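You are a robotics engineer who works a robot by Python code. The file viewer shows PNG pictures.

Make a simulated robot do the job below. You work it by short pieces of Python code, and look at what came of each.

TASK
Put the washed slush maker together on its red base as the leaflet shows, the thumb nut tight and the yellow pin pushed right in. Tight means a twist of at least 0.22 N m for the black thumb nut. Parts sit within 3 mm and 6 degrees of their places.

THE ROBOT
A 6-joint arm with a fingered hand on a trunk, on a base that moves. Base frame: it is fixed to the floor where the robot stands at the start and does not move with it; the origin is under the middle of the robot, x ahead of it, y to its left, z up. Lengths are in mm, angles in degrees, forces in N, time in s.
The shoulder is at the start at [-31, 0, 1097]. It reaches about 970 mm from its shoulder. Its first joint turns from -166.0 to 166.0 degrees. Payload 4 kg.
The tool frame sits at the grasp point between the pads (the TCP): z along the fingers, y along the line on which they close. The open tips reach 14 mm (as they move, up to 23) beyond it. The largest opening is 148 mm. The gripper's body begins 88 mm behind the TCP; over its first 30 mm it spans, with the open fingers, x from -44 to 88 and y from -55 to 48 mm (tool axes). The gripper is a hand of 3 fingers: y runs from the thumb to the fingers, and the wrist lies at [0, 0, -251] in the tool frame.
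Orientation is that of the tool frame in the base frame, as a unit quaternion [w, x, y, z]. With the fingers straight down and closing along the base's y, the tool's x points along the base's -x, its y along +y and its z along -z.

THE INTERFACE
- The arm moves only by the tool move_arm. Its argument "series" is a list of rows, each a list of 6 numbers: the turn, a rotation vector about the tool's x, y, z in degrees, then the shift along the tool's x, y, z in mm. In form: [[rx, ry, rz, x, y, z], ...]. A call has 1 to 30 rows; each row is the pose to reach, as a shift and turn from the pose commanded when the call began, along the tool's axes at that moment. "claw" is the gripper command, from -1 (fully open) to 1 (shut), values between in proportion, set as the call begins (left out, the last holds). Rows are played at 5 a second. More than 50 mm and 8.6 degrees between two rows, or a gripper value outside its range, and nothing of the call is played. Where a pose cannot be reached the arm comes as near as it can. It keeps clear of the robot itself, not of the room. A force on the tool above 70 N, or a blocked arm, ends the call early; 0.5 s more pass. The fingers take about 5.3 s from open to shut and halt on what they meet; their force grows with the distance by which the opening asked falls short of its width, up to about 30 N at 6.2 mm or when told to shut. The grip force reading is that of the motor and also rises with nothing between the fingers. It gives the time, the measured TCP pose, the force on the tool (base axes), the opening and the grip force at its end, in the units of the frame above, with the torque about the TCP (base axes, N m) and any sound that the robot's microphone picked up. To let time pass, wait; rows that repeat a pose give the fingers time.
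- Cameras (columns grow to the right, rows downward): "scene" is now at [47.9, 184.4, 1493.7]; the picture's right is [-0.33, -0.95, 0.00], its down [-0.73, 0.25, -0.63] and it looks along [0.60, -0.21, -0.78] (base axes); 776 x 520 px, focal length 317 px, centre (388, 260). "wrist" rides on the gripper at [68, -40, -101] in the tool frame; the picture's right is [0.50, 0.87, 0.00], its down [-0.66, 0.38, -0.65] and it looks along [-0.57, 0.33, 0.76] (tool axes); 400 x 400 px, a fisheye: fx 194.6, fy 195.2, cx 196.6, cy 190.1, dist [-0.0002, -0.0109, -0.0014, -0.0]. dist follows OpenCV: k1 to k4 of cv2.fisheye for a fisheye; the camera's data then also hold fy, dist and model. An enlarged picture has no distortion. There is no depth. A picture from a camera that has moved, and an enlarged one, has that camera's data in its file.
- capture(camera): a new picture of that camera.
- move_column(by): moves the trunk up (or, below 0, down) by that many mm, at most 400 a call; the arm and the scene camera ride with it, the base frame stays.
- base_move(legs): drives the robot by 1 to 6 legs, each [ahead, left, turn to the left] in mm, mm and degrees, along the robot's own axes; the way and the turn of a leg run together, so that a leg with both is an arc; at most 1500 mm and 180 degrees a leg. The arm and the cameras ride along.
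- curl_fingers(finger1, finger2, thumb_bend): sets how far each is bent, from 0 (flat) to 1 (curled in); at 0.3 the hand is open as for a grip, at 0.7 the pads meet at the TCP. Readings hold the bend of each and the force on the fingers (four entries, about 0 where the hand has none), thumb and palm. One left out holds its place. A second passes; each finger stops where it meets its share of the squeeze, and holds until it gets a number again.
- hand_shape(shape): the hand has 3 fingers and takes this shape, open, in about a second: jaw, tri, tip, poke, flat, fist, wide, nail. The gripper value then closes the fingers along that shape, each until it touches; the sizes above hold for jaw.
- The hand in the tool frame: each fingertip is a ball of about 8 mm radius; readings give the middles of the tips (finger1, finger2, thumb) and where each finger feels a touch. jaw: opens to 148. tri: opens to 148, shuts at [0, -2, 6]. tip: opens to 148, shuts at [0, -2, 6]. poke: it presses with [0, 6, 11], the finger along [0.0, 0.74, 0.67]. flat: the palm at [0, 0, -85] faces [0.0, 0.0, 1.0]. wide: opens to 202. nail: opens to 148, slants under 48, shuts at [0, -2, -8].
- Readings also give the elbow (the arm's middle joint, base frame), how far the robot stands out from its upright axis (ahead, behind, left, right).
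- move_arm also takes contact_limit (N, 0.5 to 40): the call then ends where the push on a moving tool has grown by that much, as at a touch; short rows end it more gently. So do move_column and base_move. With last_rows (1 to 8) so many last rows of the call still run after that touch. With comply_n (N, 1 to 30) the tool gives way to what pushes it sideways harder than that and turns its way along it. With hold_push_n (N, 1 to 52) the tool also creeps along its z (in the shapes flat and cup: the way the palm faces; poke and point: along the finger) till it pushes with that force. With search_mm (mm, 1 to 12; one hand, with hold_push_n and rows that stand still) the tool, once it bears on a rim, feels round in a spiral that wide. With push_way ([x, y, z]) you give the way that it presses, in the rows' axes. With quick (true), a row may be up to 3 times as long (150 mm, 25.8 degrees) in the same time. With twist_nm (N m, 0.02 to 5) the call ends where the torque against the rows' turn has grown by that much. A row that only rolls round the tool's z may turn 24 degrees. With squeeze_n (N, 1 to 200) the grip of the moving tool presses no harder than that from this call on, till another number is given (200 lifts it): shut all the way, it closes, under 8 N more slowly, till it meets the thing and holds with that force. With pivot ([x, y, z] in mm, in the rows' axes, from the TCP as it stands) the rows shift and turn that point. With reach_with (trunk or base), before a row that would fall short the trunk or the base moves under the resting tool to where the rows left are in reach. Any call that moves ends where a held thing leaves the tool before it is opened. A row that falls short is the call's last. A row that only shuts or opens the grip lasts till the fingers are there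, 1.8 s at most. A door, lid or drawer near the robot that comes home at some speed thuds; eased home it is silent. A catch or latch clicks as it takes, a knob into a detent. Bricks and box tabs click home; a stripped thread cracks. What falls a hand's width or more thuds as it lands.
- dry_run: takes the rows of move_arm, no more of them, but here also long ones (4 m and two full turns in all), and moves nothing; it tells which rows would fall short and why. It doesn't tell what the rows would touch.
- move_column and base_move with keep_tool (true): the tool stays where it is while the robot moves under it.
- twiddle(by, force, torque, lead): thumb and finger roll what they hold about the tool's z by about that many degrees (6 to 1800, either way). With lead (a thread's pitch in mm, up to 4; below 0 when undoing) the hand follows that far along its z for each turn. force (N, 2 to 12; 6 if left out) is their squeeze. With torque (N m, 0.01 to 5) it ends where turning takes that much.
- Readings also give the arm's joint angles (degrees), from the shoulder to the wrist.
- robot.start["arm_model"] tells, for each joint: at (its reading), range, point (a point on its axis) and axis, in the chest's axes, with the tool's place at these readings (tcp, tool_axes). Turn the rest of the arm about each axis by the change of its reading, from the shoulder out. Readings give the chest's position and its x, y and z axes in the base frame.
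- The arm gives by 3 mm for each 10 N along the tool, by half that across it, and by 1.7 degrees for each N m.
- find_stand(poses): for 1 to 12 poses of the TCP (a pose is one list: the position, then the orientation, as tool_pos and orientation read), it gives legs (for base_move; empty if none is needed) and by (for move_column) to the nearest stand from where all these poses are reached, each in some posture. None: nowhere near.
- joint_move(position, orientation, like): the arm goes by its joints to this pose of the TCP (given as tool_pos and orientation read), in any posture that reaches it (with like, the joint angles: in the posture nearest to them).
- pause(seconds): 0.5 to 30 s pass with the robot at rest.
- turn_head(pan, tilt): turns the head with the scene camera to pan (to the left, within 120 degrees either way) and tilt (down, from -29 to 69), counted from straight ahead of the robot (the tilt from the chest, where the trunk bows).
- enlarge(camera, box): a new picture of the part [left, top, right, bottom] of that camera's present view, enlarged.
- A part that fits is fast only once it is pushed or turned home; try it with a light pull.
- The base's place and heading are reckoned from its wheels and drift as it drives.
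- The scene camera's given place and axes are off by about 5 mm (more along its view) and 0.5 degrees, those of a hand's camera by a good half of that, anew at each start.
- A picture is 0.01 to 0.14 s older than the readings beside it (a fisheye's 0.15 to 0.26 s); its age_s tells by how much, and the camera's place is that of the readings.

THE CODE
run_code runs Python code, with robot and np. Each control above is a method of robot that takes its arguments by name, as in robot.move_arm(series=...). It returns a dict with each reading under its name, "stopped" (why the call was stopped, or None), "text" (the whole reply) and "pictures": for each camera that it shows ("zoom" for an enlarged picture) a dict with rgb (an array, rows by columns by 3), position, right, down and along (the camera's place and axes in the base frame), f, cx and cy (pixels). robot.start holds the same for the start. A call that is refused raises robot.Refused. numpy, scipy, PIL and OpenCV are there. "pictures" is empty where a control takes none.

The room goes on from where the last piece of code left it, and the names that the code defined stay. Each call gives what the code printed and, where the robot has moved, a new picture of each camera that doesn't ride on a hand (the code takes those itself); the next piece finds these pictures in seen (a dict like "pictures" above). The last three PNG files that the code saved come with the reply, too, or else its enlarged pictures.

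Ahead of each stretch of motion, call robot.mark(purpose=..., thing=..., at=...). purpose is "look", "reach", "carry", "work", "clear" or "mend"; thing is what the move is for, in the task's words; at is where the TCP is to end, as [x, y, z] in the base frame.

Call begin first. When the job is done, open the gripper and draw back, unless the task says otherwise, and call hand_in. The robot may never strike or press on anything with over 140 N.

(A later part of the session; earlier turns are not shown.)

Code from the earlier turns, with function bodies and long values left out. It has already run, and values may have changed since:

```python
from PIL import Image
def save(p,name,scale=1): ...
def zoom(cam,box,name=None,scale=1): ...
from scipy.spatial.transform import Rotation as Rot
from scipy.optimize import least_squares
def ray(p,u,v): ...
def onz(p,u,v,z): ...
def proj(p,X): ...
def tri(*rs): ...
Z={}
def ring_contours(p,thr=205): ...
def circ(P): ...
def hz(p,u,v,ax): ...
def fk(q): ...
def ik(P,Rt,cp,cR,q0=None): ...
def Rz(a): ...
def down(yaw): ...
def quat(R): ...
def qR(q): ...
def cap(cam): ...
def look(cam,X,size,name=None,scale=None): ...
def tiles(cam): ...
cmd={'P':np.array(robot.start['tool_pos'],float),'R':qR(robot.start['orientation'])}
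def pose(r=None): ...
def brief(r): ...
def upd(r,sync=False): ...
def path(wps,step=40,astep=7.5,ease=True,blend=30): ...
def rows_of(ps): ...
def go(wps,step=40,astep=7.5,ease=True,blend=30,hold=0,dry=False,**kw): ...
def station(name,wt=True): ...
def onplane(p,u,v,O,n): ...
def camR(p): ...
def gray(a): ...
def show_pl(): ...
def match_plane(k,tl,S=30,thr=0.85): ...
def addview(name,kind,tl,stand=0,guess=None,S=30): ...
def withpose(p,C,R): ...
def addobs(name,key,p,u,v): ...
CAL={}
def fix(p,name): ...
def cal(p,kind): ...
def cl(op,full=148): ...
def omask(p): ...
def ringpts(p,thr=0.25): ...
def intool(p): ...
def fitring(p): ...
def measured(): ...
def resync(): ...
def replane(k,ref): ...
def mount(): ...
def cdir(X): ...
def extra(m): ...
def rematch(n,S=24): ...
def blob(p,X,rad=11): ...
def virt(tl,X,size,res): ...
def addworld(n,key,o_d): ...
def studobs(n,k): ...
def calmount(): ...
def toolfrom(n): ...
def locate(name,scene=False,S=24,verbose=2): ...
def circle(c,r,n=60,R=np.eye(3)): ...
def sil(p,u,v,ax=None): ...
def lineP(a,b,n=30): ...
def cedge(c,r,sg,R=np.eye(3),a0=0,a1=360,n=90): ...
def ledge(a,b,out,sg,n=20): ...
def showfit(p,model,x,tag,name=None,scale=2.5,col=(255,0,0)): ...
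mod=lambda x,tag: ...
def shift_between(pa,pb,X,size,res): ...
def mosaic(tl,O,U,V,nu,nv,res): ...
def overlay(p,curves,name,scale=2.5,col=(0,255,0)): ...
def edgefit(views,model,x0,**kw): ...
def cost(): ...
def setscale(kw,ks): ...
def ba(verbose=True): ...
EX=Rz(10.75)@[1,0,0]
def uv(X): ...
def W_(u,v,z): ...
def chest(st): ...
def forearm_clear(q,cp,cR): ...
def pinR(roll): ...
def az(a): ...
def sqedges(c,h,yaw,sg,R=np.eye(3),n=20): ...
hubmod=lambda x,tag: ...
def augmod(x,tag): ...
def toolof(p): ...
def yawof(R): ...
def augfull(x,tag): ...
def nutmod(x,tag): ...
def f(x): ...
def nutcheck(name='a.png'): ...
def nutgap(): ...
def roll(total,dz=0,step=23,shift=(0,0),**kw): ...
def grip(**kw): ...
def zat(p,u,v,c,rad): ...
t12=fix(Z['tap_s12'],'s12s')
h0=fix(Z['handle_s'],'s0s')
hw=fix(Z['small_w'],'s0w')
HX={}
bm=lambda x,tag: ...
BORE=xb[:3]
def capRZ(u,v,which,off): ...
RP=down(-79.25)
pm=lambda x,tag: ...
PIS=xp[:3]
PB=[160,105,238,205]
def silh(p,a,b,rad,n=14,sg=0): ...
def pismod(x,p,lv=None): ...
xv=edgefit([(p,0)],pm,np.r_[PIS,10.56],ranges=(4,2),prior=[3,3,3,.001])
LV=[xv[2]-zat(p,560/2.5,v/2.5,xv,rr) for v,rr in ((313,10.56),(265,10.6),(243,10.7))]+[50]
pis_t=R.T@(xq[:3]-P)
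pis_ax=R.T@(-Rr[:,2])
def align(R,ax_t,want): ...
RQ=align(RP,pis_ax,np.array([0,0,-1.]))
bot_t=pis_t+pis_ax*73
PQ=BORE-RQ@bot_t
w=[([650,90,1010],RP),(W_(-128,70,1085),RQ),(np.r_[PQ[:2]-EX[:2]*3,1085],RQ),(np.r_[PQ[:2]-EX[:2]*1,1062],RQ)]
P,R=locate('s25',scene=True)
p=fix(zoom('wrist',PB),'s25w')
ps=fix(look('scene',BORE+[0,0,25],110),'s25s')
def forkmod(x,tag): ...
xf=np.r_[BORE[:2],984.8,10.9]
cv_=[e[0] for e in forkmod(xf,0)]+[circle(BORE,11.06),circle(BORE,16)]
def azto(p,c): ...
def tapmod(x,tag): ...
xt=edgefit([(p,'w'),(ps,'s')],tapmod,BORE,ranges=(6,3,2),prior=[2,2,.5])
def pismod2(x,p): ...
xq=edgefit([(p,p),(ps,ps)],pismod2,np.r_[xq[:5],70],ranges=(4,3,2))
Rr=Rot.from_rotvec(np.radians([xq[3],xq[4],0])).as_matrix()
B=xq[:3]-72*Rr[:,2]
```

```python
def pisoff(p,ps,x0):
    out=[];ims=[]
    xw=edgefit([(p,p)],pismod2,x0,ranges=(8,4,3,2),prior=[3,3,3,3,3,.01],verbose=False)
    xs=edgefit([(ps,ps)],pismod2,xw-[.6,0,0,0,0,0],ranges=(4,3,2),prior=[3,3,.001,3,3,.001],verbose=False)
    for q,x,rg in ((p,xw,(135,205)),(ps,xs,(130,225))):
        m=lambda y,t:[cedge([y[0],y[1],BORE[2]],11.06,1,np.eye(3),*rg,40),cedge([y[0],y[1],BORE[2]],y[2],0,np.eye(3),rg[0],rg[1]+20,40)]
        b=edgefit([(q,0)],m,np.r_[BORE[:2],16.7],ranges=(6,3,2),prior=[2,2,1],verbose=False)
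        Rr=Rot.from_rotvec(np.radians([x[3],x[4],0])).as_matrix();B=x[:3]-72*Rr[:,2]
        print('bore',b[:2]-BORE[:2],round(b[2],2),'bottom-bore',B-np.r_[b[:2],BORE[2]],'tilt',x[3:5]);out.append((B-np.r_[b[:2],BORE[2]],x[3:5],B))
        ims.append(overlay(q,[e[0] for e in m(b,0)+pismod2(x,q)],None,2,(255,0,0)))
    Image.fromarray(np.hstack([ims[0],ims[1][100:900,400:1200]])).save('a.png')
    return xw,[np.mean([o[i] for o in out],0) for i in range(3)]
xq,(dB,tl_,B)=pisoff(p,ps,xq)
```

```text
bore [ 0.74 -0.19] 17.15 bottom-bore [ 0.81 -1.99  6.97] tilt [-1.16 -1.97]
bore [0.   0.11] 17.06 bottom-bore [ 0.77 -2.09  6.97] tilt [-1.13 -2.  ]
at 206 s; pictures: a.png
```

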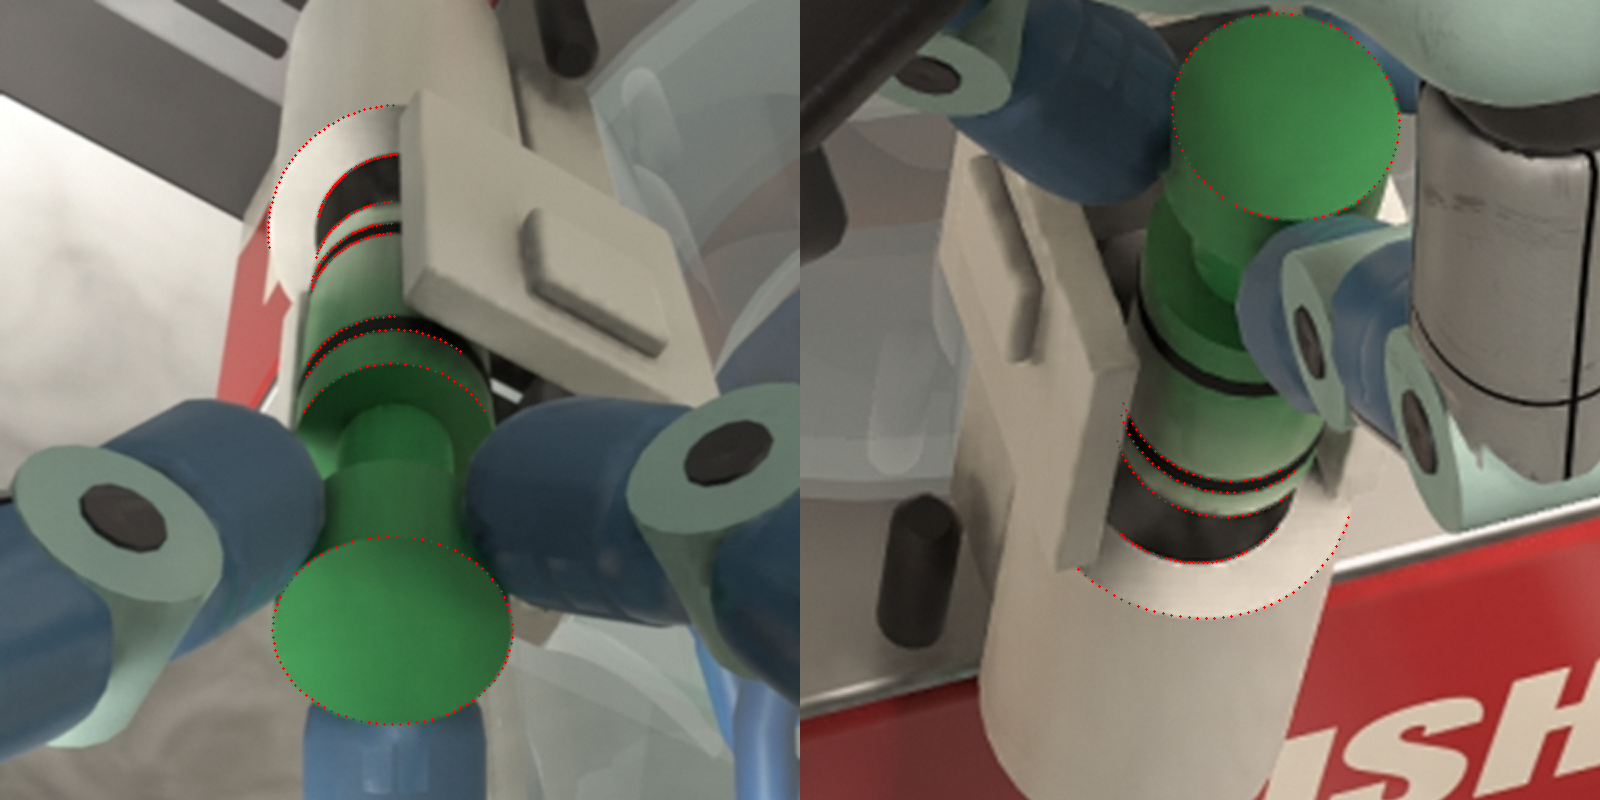

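```python
def corr(pivot,rotvec,shift):
    Q_=Rot.from_rotvec(np.radians(rotvec)).as_matrix();return (np.array(pivot)+Q_@(cmd['P']-pivot)+shift,Q_@cmd['R'])
r=go([corr(B,[0.7,1.0,0],np.array([-dB[0],-dB[1],-4.0]))],step=2,ease=False,hold=3)
P,R=locate('s26',scene=True,verbose=False)
p=fix(zoom('wrist',PB),'s26w');ps=fix(look('scene',BORE+[0,0,25],110),'s26s')
xq,(dB,tl_,B)=pisoff(p,ps,np.r_[P+R@pis_t,-.5,-1,70.6])
```

```text
stopped: None | time: 207.5 | tool_pos: [641.1, -133.2, 1011.8] | force: [0.5, 0.1, 0.0] | torque: [-0.01, 0.0, 0.01] | opening: 17.9 | grip_force: 4.3 | finger forces: [3.6, 3.2, 0.1, 0.0, 3.9, 0.0] | fingertips: [[14.4, 8.0, 6.1], [-15.2, 8.4, 5.2], [-0.8, -15.8, 6.8]] | joint angles: [-2.1, 2.2, 0.0, 141.9, -1.5, 32.1, 8.0] | chest position: [332.1, -227.1, 1169.9]
   > mean force: [0.35, 0.06, 0.02]
   > touch: [[9.2, 3.9, 6.6], [-10.2, 5.8, 5.6], [-0.9, -11.0, 6.3]]
   > joints allow a turn about the tool's z of: [160.0, -180.0]
   err [-2.91  1.5  -0.6 ] [-0.45 -0.32  0.12]
s26w {'leaf': 26, 'front': 6, 'grill': 0}
s26s {'leaf': 109, 'front': 24, 'grill': 18}
[False, False, False, False]
[False, False, False, False]
tool by vision [ 641.87 -133.78 1011.88] -cmd [-2.14  0.91 -0.51] [-0.4  -0.29 -0.01]
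bore [ 0.11 -0.  ] 17.08 bottom-bore [-0.76  0.25  2.37] tilt [-1.52 -1.  ]
bore [0.23 0.06] 17.07 bottom-bore [-0.97 -0.13  2.37] tilt [-1.53 -0.97]
at 208 s; pictures: scene, a.png
```

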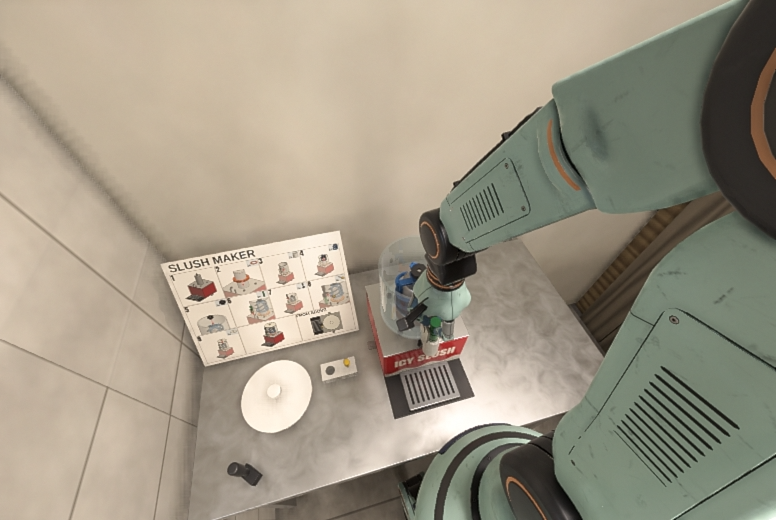

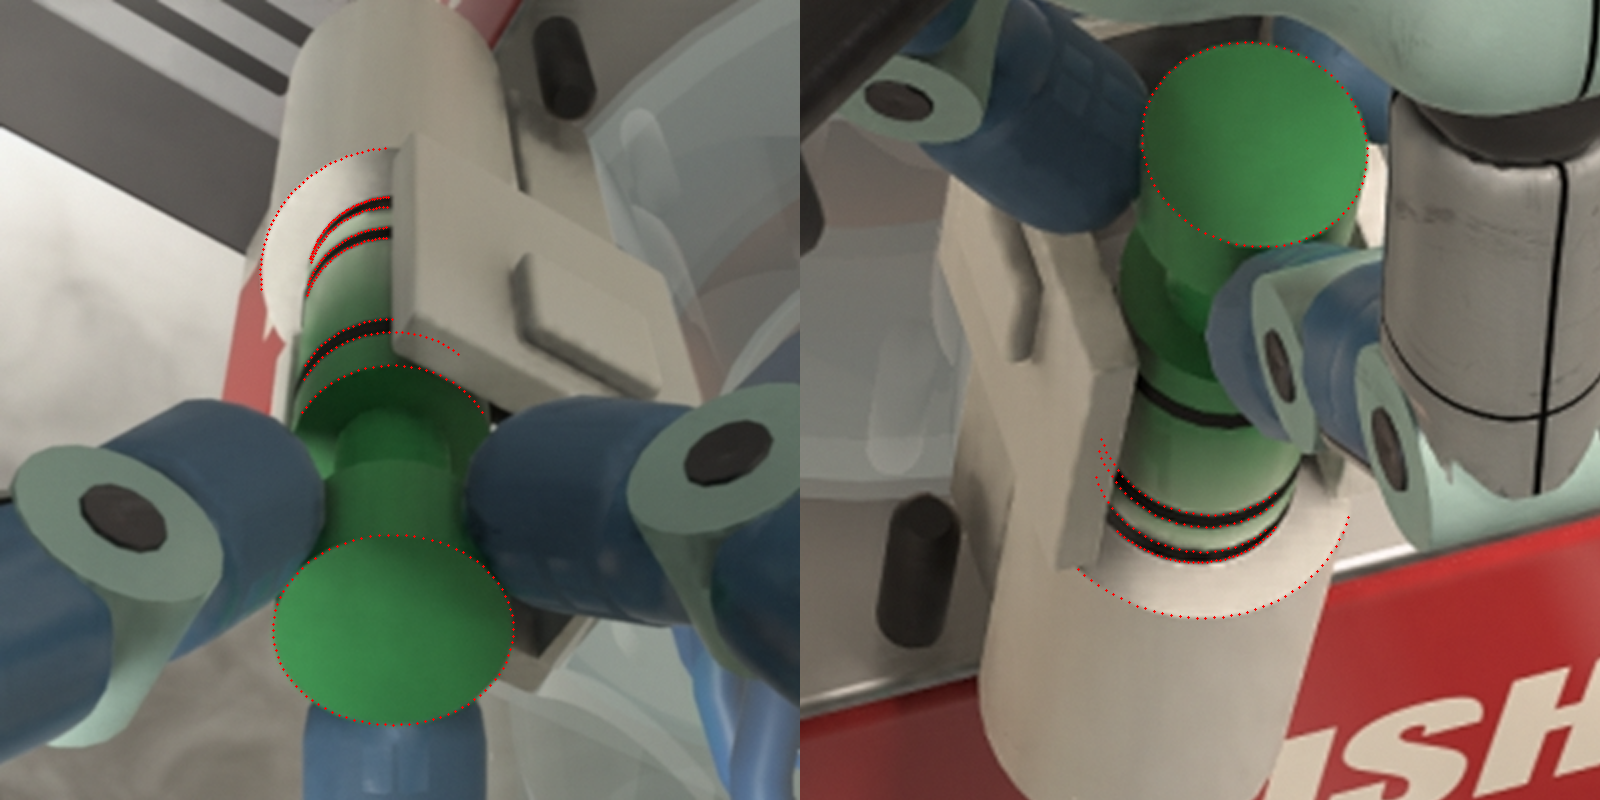

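```python
c0=cmd['P'].copy()
r=go([(c0+[.8,0,-1.5],cmd['R']),(c0+[.8,0,-6],cmd['R']),(c0+[1.6,-1.4,-12.5],cmd['R'])],step=1.6,ease=False,blend=.5,contact_limit=2.5,hold=2)
P,R=locate('s27',scene=True,verbose=False)
p=fix(zoom('wrist',PB),'s27w');ps=fix(look('scene',BORE+[0,0,25],110),'s27s')
xp=edgefit([(p,0)],pm,np.r_[P+R@pis_t,10.56],ranges=(8,4,2),prior=[3,3,3,.001]);print('top-bore',xp[:3]-BORE)
Image.fromarray(np.hstack([overlay(p,[],None,2),overlay(ps,[],None,2)[100:900,400:1200]])).save('a.png')
```

```text
stopped: None | time: 209.9 | tool_pos: [643.3, -135.8, 998.6] | force: [0.5, 0.2, 0.0] | torque: [0.0, -0.01, -0.03] | opening: 17.4 | grip_force: 3.8 | finger forces: [4.2, 2.6, 0.0, 0.1, 3.6, 0.0] | fingertips: [[14.4, 8.0, 6.1], [-14.9, 8.8, 6.1], [-0.8, -15.8, 6.8]] | joint angles: [-1.7, 4.3, 0.0, 142.3, -1.6, 29.5, 7.7] | chest position: [332.1, -227.1, 1169.9]
   > mean force: [0.49, 0.15, 0.4]
   > touch: [[8.7, 3.5, 7.1], [-10.3, 5.1, 6.4], [-0.9, -10.3, 6.2]]
   > joints allow a turn about the tool's z of: [160.0, -180.0]
   err [-2.31  0.3  -1.3 ] [-0.45 -0.32  0.12]
s27w {'leaf': 22, 'front': 8, 'grill': 0}
s27s {'leaf': 109, 'front': 24, 'grill': 18}
[False, False, False, False]
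[False, False, False, False]
tool by vision [ 643.58 -135.35  999.29] -cmd [-2.03  0.75 -0.6 ] [-0.4  -0.3  -0.03]
fit [ 644.13 -136.67 1000.36   10.56] n 92 med px 0.23
top-bore [ 0.09  0.21 61.46]
at 210 s; pictures: scene, a.png
```

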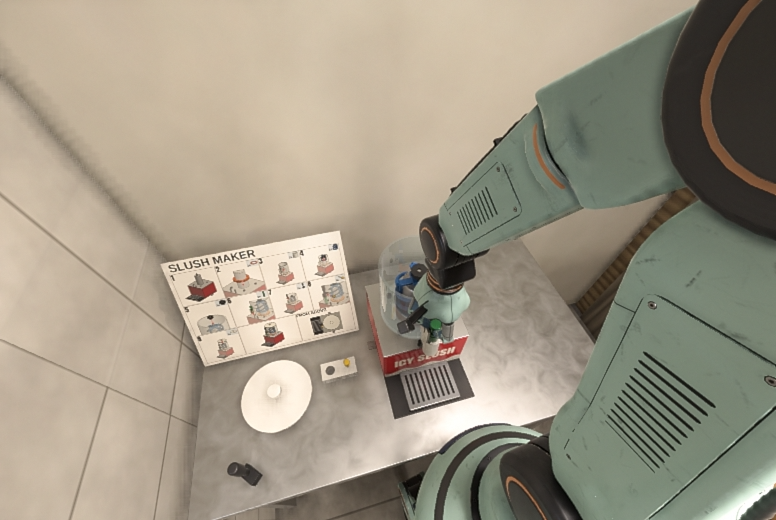

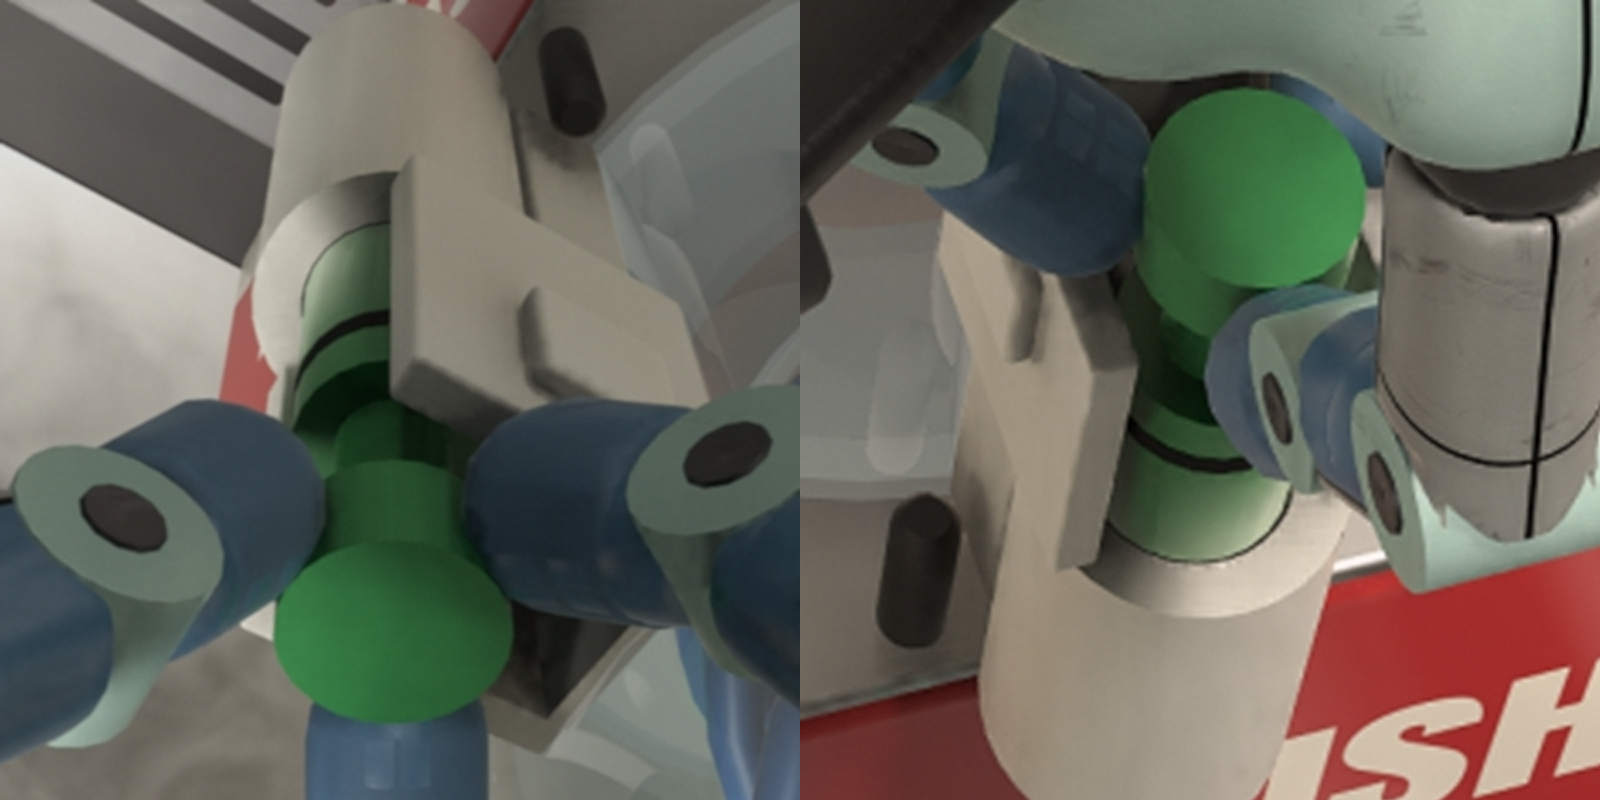

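```python
robot.mark(purpose='clear',thing='green piston',at=[630,-138,1030])
r=go([(cmd['P'],cmd['R'])],claw=cl(27),squeeze_n=200)
P,R=locate('s28',scene=True,verbose=False)
p=fix(zoom('wrist',PB),'s28w');ps=fix(look('scene',BORE+[0,0,25],110),'s28s')
cv_=[circle(np.r_[BORE[:2],961],10.56)]
Image.fromarray(np.hstack([overlay(p,cv_,None,2,(255,0,0)),overlay(ps,cv_,None,2,(255,0,0))[100:900,400:1200]])).save('a.png')
```

```text
stopped: None | time: 210.9 | tool_pos: [643.3, -135.9, 998.6] | force: [-0.3, -0.2, 0.7] | torque: [-0.03, 0.0, 0.0] | opening: 25.3 | grip_force: 0.0 | finger forces: [0.2, 0.1, 0.1, 0.0, 0.1, 0.0] | fingertips: [[17.3, 10.5, 6.3], [-17.9, 11.0, 5.7], [0.0, -21.2, 6.8]] | joint angles: [-1.7, 4.3, 0.0, 142.3, -1.6, 29.5, 7.7] | chest position: [332.1, -227.1, 1169.9]
   > mean force: [-0.37, -0.17, 0.59]
   > touch: [[17.3, 6.9, 14.6], -, -]
   > joints allow a turn about the tool's z of: [160.0, -180.0]
   err [-2.31  0.2  -1.3 ] [-0.45 -0.32  0.12]
s28w {'leaf': 22, 'front': 5, 'grill': 0}
s28s {'leaf': 109, 'front': 24, 'grill': 18}
[False, False, False, False]
[False, False, False, False]
tool by vision [ 643.76 -135.32  999.13] -cmd [-1.85  0.78 -0.76] [-0.36 -0.33 -0.01]
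at 211 s; pictures: scene, a.png
```

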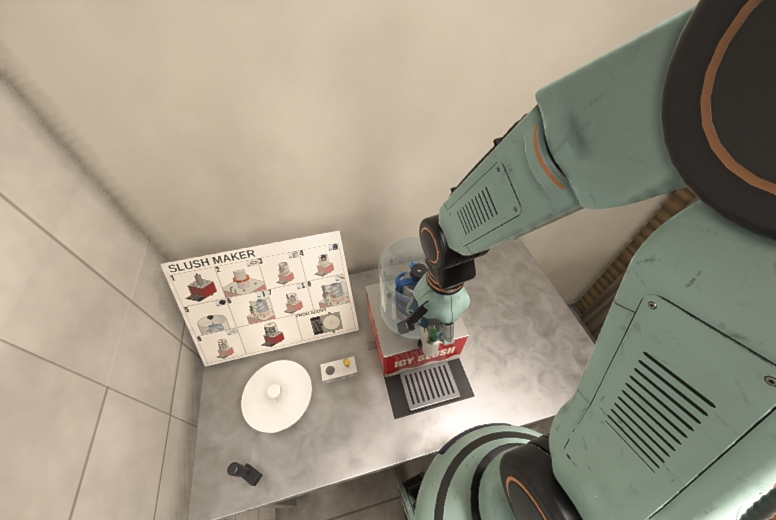

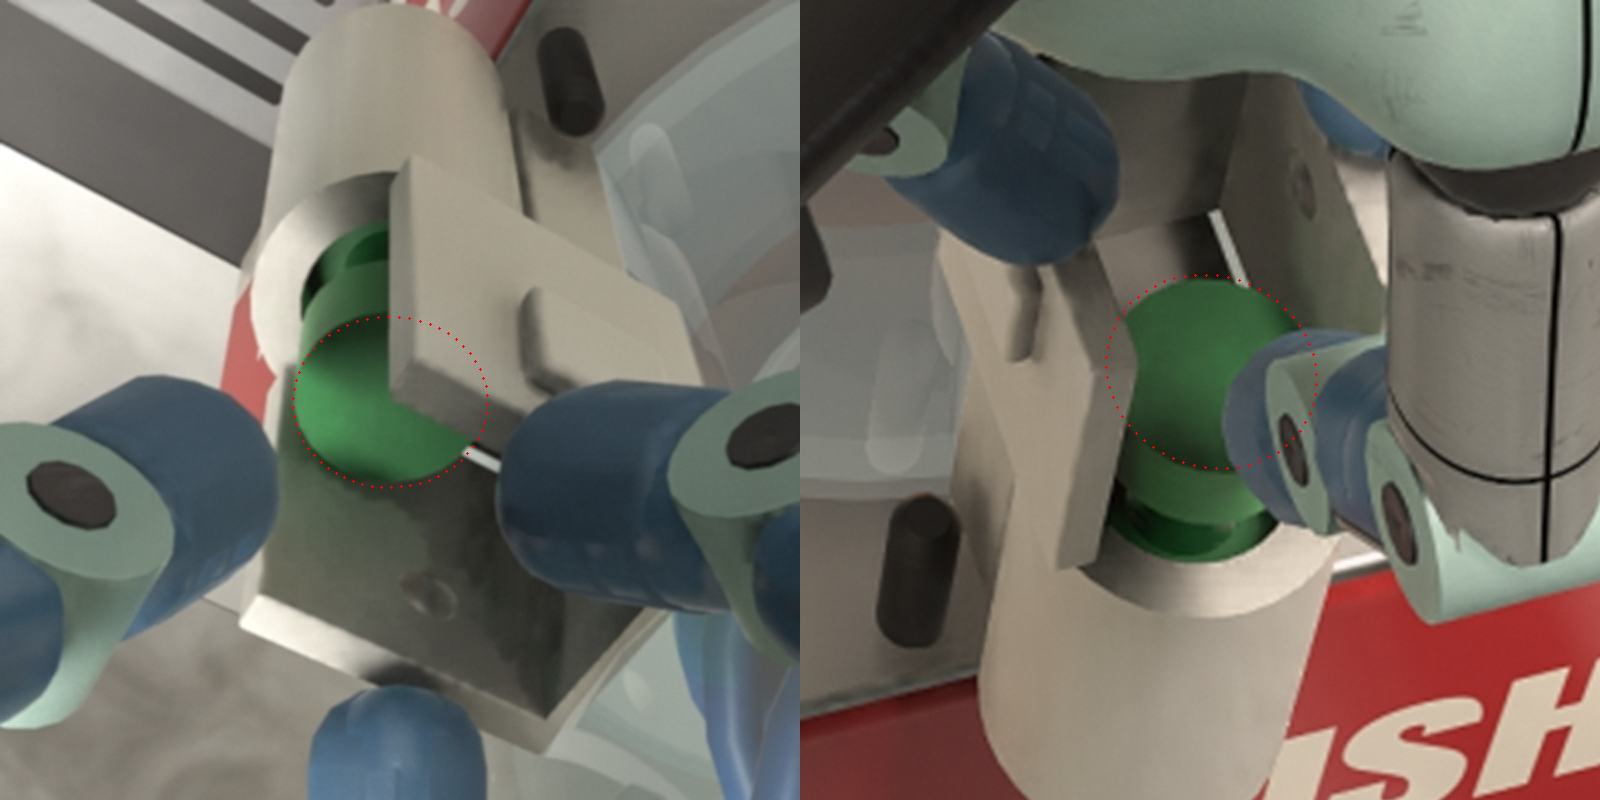

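```python
xs=edgefit([(p,0),(ps,0)],pm,np.r_[BORE[:2],960.3,10.56],ranges=(4,2),prior=[.4,.4,3,.001]);PISTOP=xs[2]
print('hole',tri(ray(p,430/2,595/2),ray(ps,(1301.5-800+400)/2,(182+100)/2),ray(t12,1272-776,126)));HOLE=tri(ray(p,430/2,595/2),ray(ps,(1301.5-800+400)/2,(182+100)/2),ray(t12,1272-776,126))[0];print(uv(HOLE),uv(BORE))
resync();RH=down(-94);HT=HX['top']
robot.mark(purpose='reach',thing='black tap handle',at=[HT[0],HT[1],808])
w=[(W_(-135,0,1025),down(-80)),([590,100,985],down(-87)),([HT[0]+8,HT[1]-10,900],RH),([HT[0],HT[1],848],RH)]
go(w,dry=True,step=34,blend=20)
```

```text
fit [ 644.44 -137.31  959.03   10.56] n 136 med px 0.3
hole (array([ 658.95, -147.24,  971.64]), [0.06, 0.06, 0.05])
[-98.41 -13.76 971.64] [-111.13   -0.8   938.9 ]
resync [-1.7   0.58 -0.99] [-0.39 -0.34  0.12]
19 every row is in reach
fingertips at the last pose, as now bent (base frame): [[461.0, 294.0, 844.0], [460.0, 259.0, 844.0], [429.0, 280.0, 844.0]]
at 211 s; pictures: scene
```

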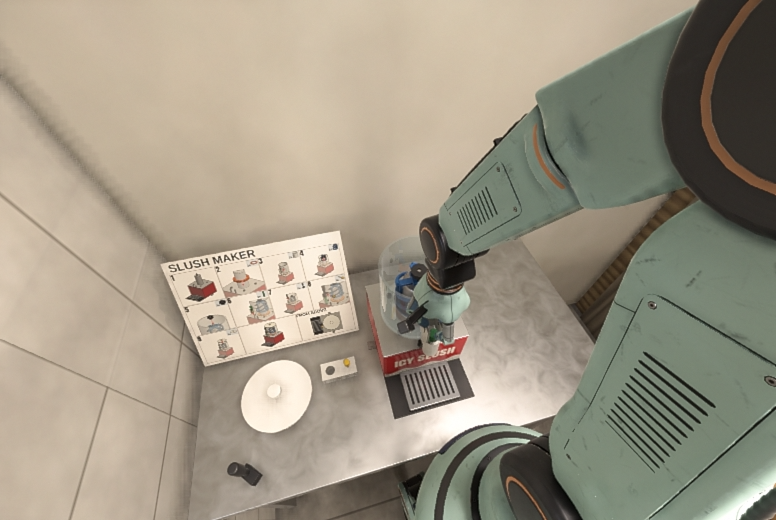

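```python
r=go(w,step=34,blend=20,claw=cl(38),hold=2)
P,R=locate('s29',scene=True)
Z['han_w29']=look('wrist',HT-[0,0,50],105);p=fix(Z['han_w29'],'s29w')
hs23=fix(Z['handle_s23'],'s23s')
def boxedges(p,c,Rr,lo,hi,n=14):
    """visible edges of a box with local bounds lo,hi"""
    cam=Rr.T@(p['position']-c);out=[];B=[lo,hi]
    vis={(i,s):(cam[i]<lo[i] if s==0 else cam[i]>hi[i]) for i in range(3) for s in (0,1)}
    for k in range(3):
        i,j=[a for a in range(3) if a!=k]
        for si in (0,1):
            for sj in (0,1):
                a=np.zeros(3);a[i]=B[si][i];a[j]=B[sj][j];b=a.copy();a[k]=lo[k];b[k]=hi[k];o=np.zeros(3);o[i]=2*si-1;o[j]=2*sj-1
                out.append((ledge(c+Rr@a,c+Rr@b,Rr@o,0,n),vis[(i,si)] or vis[(j,sj)]))
    return out
VIS={}
def hanmod0(x,p):
    # x: stem foot (3), yaw, back length, front length, half width, height, grip radius
    Rr=Rz(x[3]);c=np.array(x[:3]);es=boxedges(p,c,Rr,[-x[5],-x[6],0],[x[4],x[6],x[7]])
    v=VIS.setdefault(id(p),[e[1] for e in es])
    return [e[0] for e,f in zip(es,v) if f]+silh(p,c+[0,0,62],c+[0,0,96],x[8],sg=0)
x0=np.r_[HT[:2],720.5,-123.8,25.5,13,11.6,26,11]
VIS={};xh=edgefit([(p,p),(h0,h0),(hw,hw),(hs23,hs23)],hanmod0,x0,ranges=(8,5,3,2))
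Image.fromarray(np.hstack([showfit(p,hanmod0,xh,p,None,2),np.vstack([showfit(hw,hanmod0,xh,hw,None,1),showfit(hs23,hanmod0,xh,hs23,None,1)[60:460,200:600]])])).save('a.png')
showfit(h0,hanmod0,xh,h0,'b.png',1.5);
```

```text
stopped: None | time: 215.4 | tool_pos: [451.7, 277.7, 849.8] | force: [-0.7, -0.5, -0.8] | torque: [0.03, 0.02, 0.01] | opening: 37.3 | grip_force: 0.1 | finger forces: [0.0, 0.0, 0.1, 0.1, 0.0, 0.0] | fingertips: [[23.4, 13.6, 6.2], [-22.7, 12.8, 6.1], [-0.6, -26.9, 5.9]] | joint angles: [-63.9, 47.0, 0.0, 102.9, -7.4, 28.2, 90.2] | chest position: [332.1, -227.0, 1169.9]
   > mean force: [-0.11, 0.14, 0.26]
   > joints allow a turn about the tool's z of: [80.0, -260.0]
   err [3.25 0.78 1.8 ] [ 0.41  0.07 -0.3 ]
s29w {'leaf': 45, 'front': 0, 'grill': 0}
s29s {'leaf': 43, 'front': 16, 'grill': 0}
[False, False, False, False]
[False, False, False, False]
wrist [-1.32 -1.27  0.45 -0.34  0.03 -0.05] [-0.79 -0.7  -0.39 -0.14 -0.09] scene [ 0.27 -1.76  1.09 -0.42 -0.29  0.28] stands [-3.99  2.18 -0.08 -0.17  0.27 -0.03] tip [ 753.35 -115.39 1031.17]
s29w [-0.56  0.04  0.67 -0.05 -0.05  0.05] 45 med 0.24
s29s [-0.   -0.04  0.01  0.   -0.01 -0.  ] 59 med 0.16
tool by vision [451.17 278.1  849.31] -cmd [2.72 1.17 1.31] [ 0.43  0.08 -0.44]
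code78:4: RuntimeWarning: invalid value encountered in sqrt
  return [ledge(a+rad*m,b+rad*m,m,sg,n) for m in (c*d+np.sqrt(1-c*c)*s,c*d-np.sqrt(1-c*c)*s)]
fit [ 449.42  277.1   719.38 -123.79   25.47   13.59   11.89   25.38   11.3 ] n 516 med px 0.45
at 215 s; pictures: scene, a.png, b.png
```

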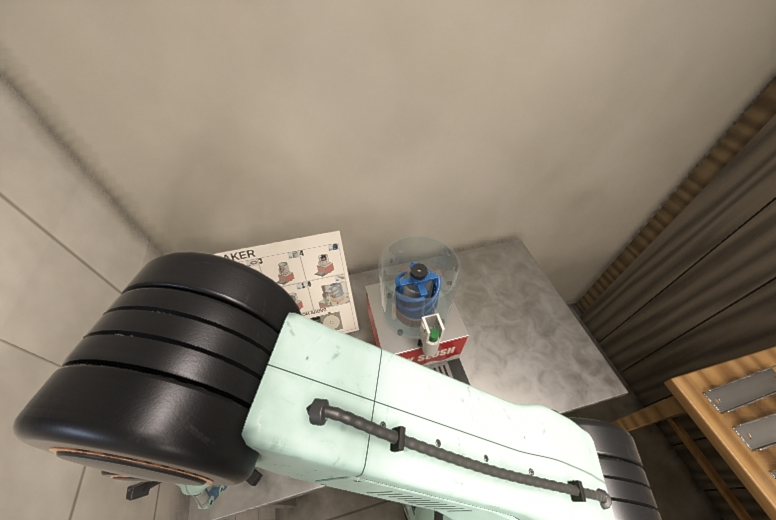

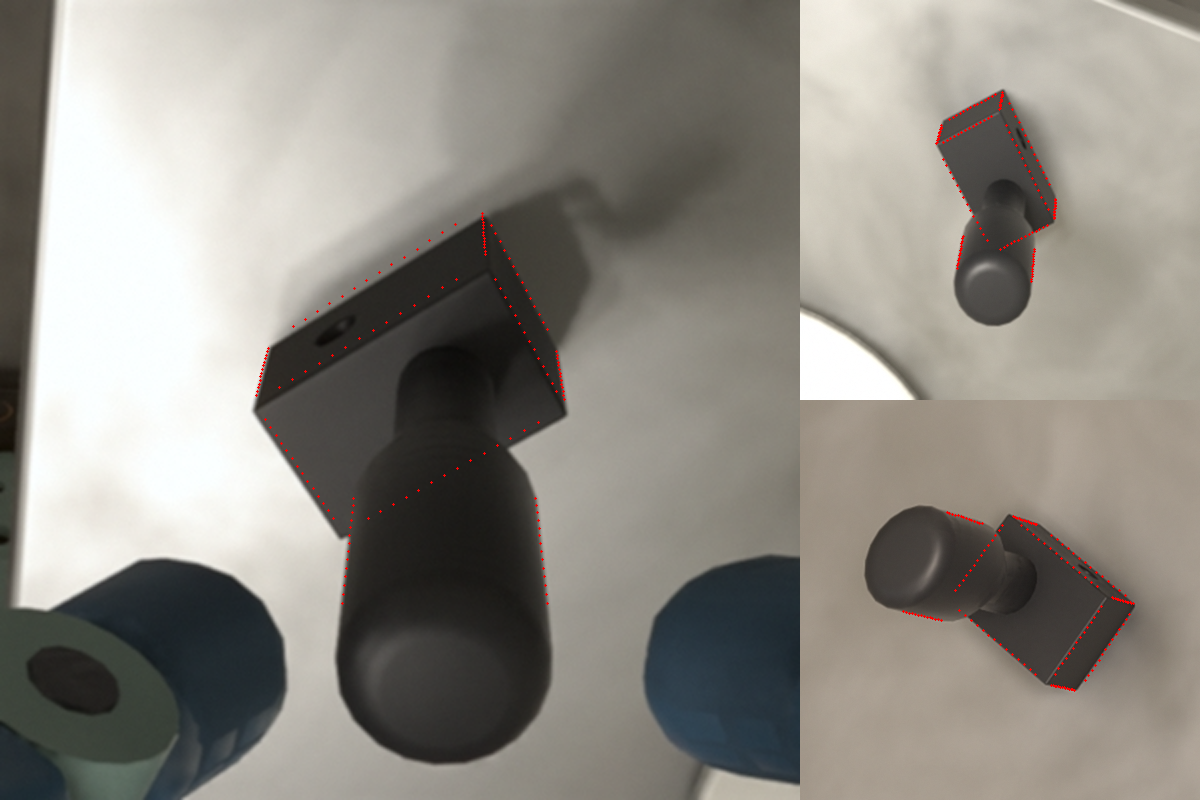

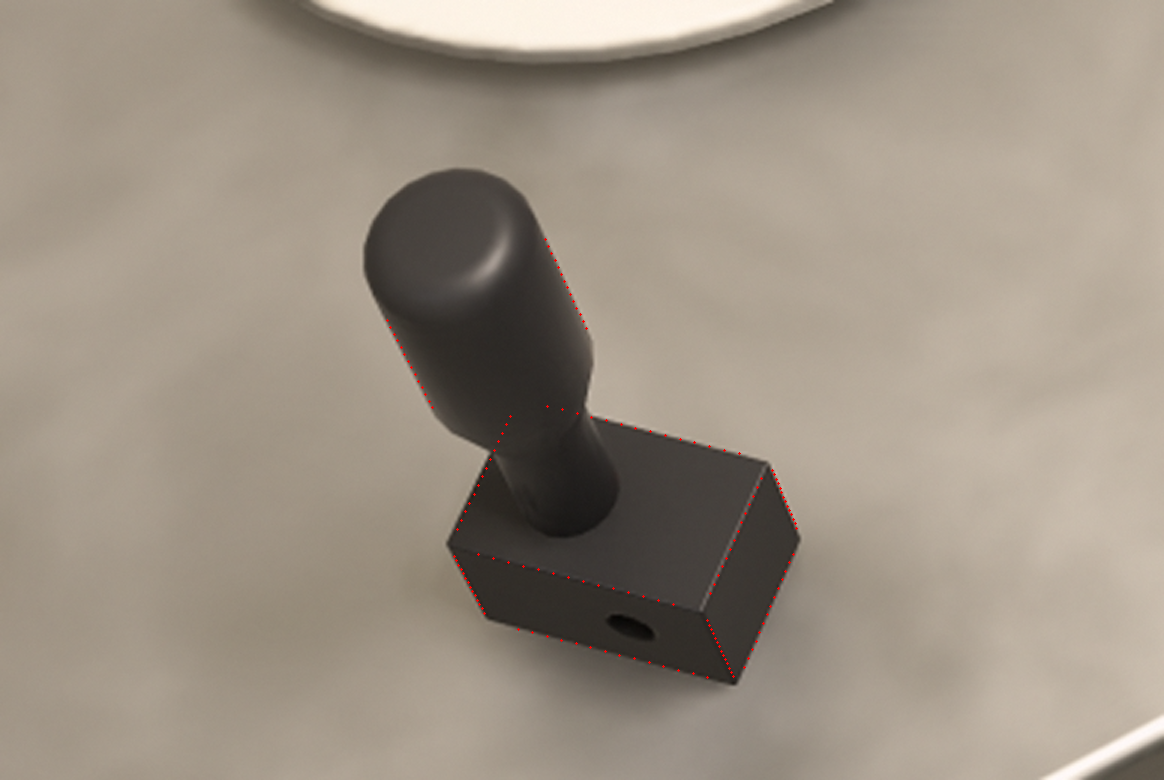

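```python
Z['tap_s29']=look('scene',W_(-103,0,965),95)
obs=[((255,410),(1,-1,1)),((490,272),(-1,-1,1)),((566,413),(-1,1,1)),((342,538),(1,1,1)),((270,347),(1,-1,0)),((484,216),(-1,-1,0))]
def f(x): return np.concatenate([proj(p,np.r_[x[:2],720.5]+Rz(x[2])@(np.array(s)*x[3:6]))[0]*2-np.array(q) for q,s in obs])
s_=least_squares(f,[446,272,-123.8,19.5,11.5,26]);print(s_.x,np.round(s_.fun,1));x=s_.x;c=np.r_[x[:2],720.5];Rr=Rz(x[2])
print('hole',Rr.T@(onplane(p,335/2,330/2,c-Rr[:,1]*x[4],Rr[:,1])-c),[Rr.T@(onplane(p,u/2,v/2,c-Rr[:,1]*x[4],Rr[:,1])-c) for u,v in [(315,342),(355,318)]])
obs0=[((703,612),(1,-1,1)),((447,543),(-1,-1,1)),((767,462),(1,1,1)),((737,685),(1,-1,0)),((487,618),(-1,-1,0)),((800,539),(1,1,0))]
def f0(x): return np.concatenate([proj(h0,np.r_[x[:2],720.5]+Rz(x[2])@(np.array(s)*x[3:6]))[0]*1.5-np.array(q) for q,s in obs0])
y=least_squares(f0,x).x;c2=np.r_[y[:2],720.5];R2=Rz(y[2]);print(y,[R2.T@(onplane(h0,u/1.5,v/1.5,c2-R2[:,1]*y[4],R2[:,1])-c2) for u,v in [(631,627),(607,620),(655,634)]])
for off in (5,6,7): 
    S_=c-Rr[:,0]*off;print(off,sil(p,337/2,660/2,S_),sil(p,551/2,660/2,S_),sil(h0,400/1.5,345/1.5,c2-R2[:,0]*off),sil(h0,570/1.5,290/1.5,c2-R2[:,0]*off))
```

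```text
[ 446.4   271.78 -124.31   19.55   11.61   25.65] [-0.1  0.7 -1.  -1.3 -0.1  1.  -0.7 -0.6  1.1  0.2  1.   0. ]
hole [  6.63 -11.61  10.87] [array([ 10.26, -11.61,  10.81]), array([  3.05, -11.61,  10.94])]
[ 445.69  272.2  -124.27   19.71   11.69   25.52] [array([  5.75, -11.69,  11.88]), array([  2.07, -11.69,  12.13]), array([  9.43, -11.69,  11.62])]
5 -10.69 11.88 11.82 -10.88
6 -11.47 10.96 11.16 -11.59
7 -12.26 10.03 10.5 -12.29
at 215 s; pictures: 1707_zoom.png
```

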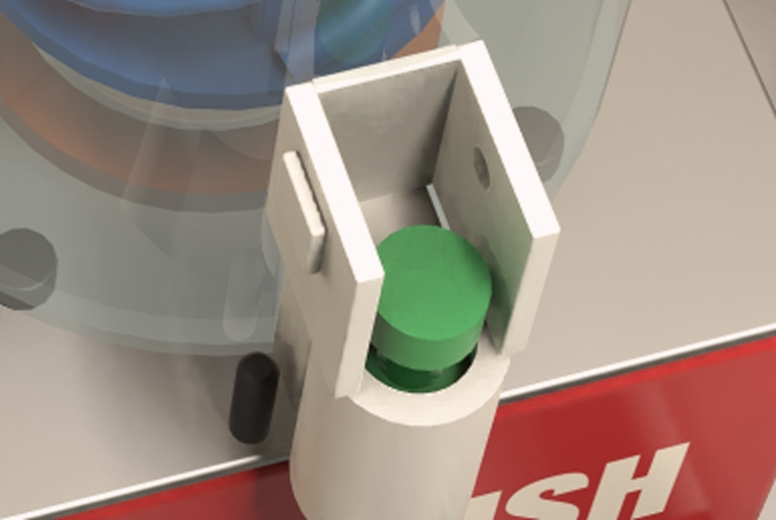

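```python
S_=c-Rr[:,0]*5.7
P0=cmd['P']+np.r_[(S_-P)[:2],0];P0[2]=807
r=go([(P0,RH)],step=12,claw=cl(32))
r=go([(P0,RH)],claw=1,squeeze_n=6)
if r['grip_force']<4: r=upd(robot.pause(seconds=0.5));brief(r)
HB=[150,100,245,215]
robot.mark(purpose='carry',thing='black tap handle',at=[BORE[0],BORE[1],1046])
r=go([(P0+[0,0,24],RH)],step=8)
Z['han_h0']=zoom('wrist',HB,'a.png',2.5)
```

```text
stopped: None | time: 216.9 | tool_pos: [448.3, 277.3, 810.0] | force: [-0.4, 0.9, 0.7] | torque: [-0.02, 0.0, 0.01] | opening: 31.4 | grip_force: 0.0 | finger forces: [0.1, 0.0, 0.0, 0.0, 0.1, 0.0] | fingertips: [[20.7, 12.8, 6.1], [-19.6, 11.9, 5.5], [-0.2, -23.4, 5.5]] | joint angles: [-63.8, 52.0, 0.0, 101.7, -8.4, 24.5, 91.2] | chest position: [332.1, -227.0, 1169.9]
   > joints allow a turn about the tool's z of: [80.0, -260.0]
   err [1.41 1.99 3.  ] [ 0.33  0.15 -0.37]
stopped: None | time: 218.4 | tool_pos: [448.3, 277.3, 810.3] | force: [-0.4, 0.6, 0.6] | torque: [-0.01, 0.01, 0.02] | opening: 18.4 | grip_force: 4.3 | finger forces: [3.3, 4.4, 0.0, 0.0, 3.9, 0.0] | fingertips: [[16.1, 9.0, 4.6], [-14.1, 9.3, 5.5], [0.0, -17.3, 5.7]] | joint angles: [-63.8, 51.9, 0.0, 101.8, -8.4, 24.4, 91.2] | chest position: [332.1, -227.1, 1169.9]
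   > mean force: [-0.12, 0.01, 0.34]
   > touch: [[10.6, 5.9, 4.2], [-9.1, 5.2, 6.6], [-0.2, -10.4, 6.4]]
   > joints allow a turn about the tool's z of: [80.0, -260.0]
   err [1.41 1.99 3.3 ] [ 0.32 -0.01 -0.3 ]
stopped: None | time: 219.9 | tool_pos: [448.5, 277.6, 833.5] | force: [-0.3, -0.7, -0.8] | torque: [-0.02, -0.03, 0.03] | opening: 18.5 | grip_force: 3.7 | finger forces: [3.3, 4.5, 0.0, 0.0, 4.0, 0.0] | fingertips: [[16.1, 9.0, 4.6], [-14.1, 9.3, 5.5], [0.0, -17.3, 5.7]] | joint angles: [-64.0, 48.8, 0.0, 102.8, -7.8, 26.4, 90.7] | chest position: [332.1, -227.0, 1169.9]
   > touch: [[10.7, 6.0, 5.1], [-9.4, 5.0, 5.8], [-0.1, -11.3, 5.9]]
   > joints allow a turn about the tool's z of: [80.0, -260.0]
   err [1.61 2.29 2.5 ] [ 0.32 -0.01 -0.3 ]
at 220 s; pictures: scene, a.png
```

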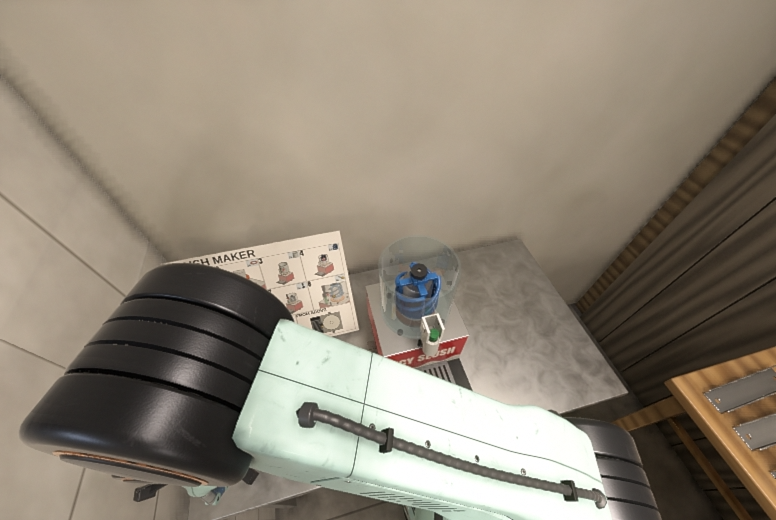

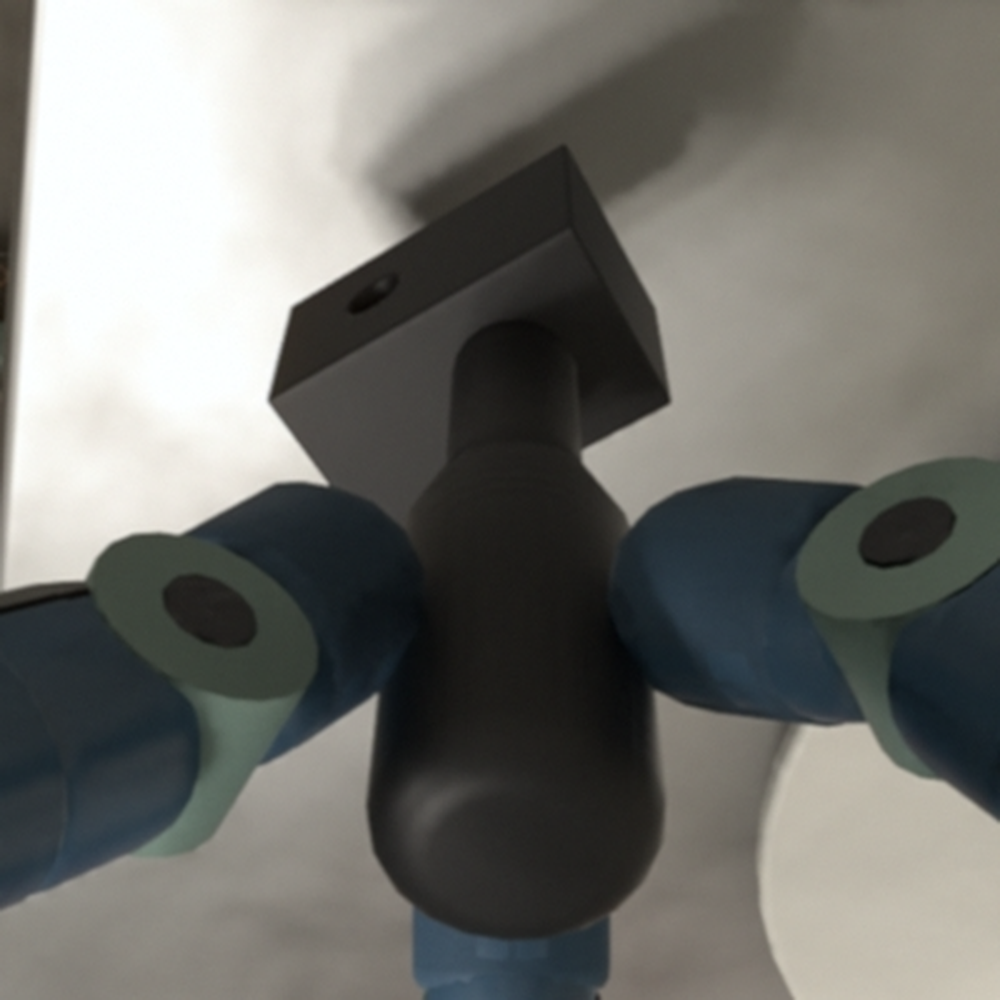

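```python
import inspect
resync()
s=cap('scene');save(s,'scene.png',2)
w=cap('wrist');save(w,'wrist.png',2)
Z['han_h1']=zoom('wrist',HB,'han_h1.png',2.5)
```

```text
resync [2.42 1.41 2.29] [ 0.37  0.01 -0.36]
at 220 s; pictures: scene.png, wrist.png, han_h1.png
```

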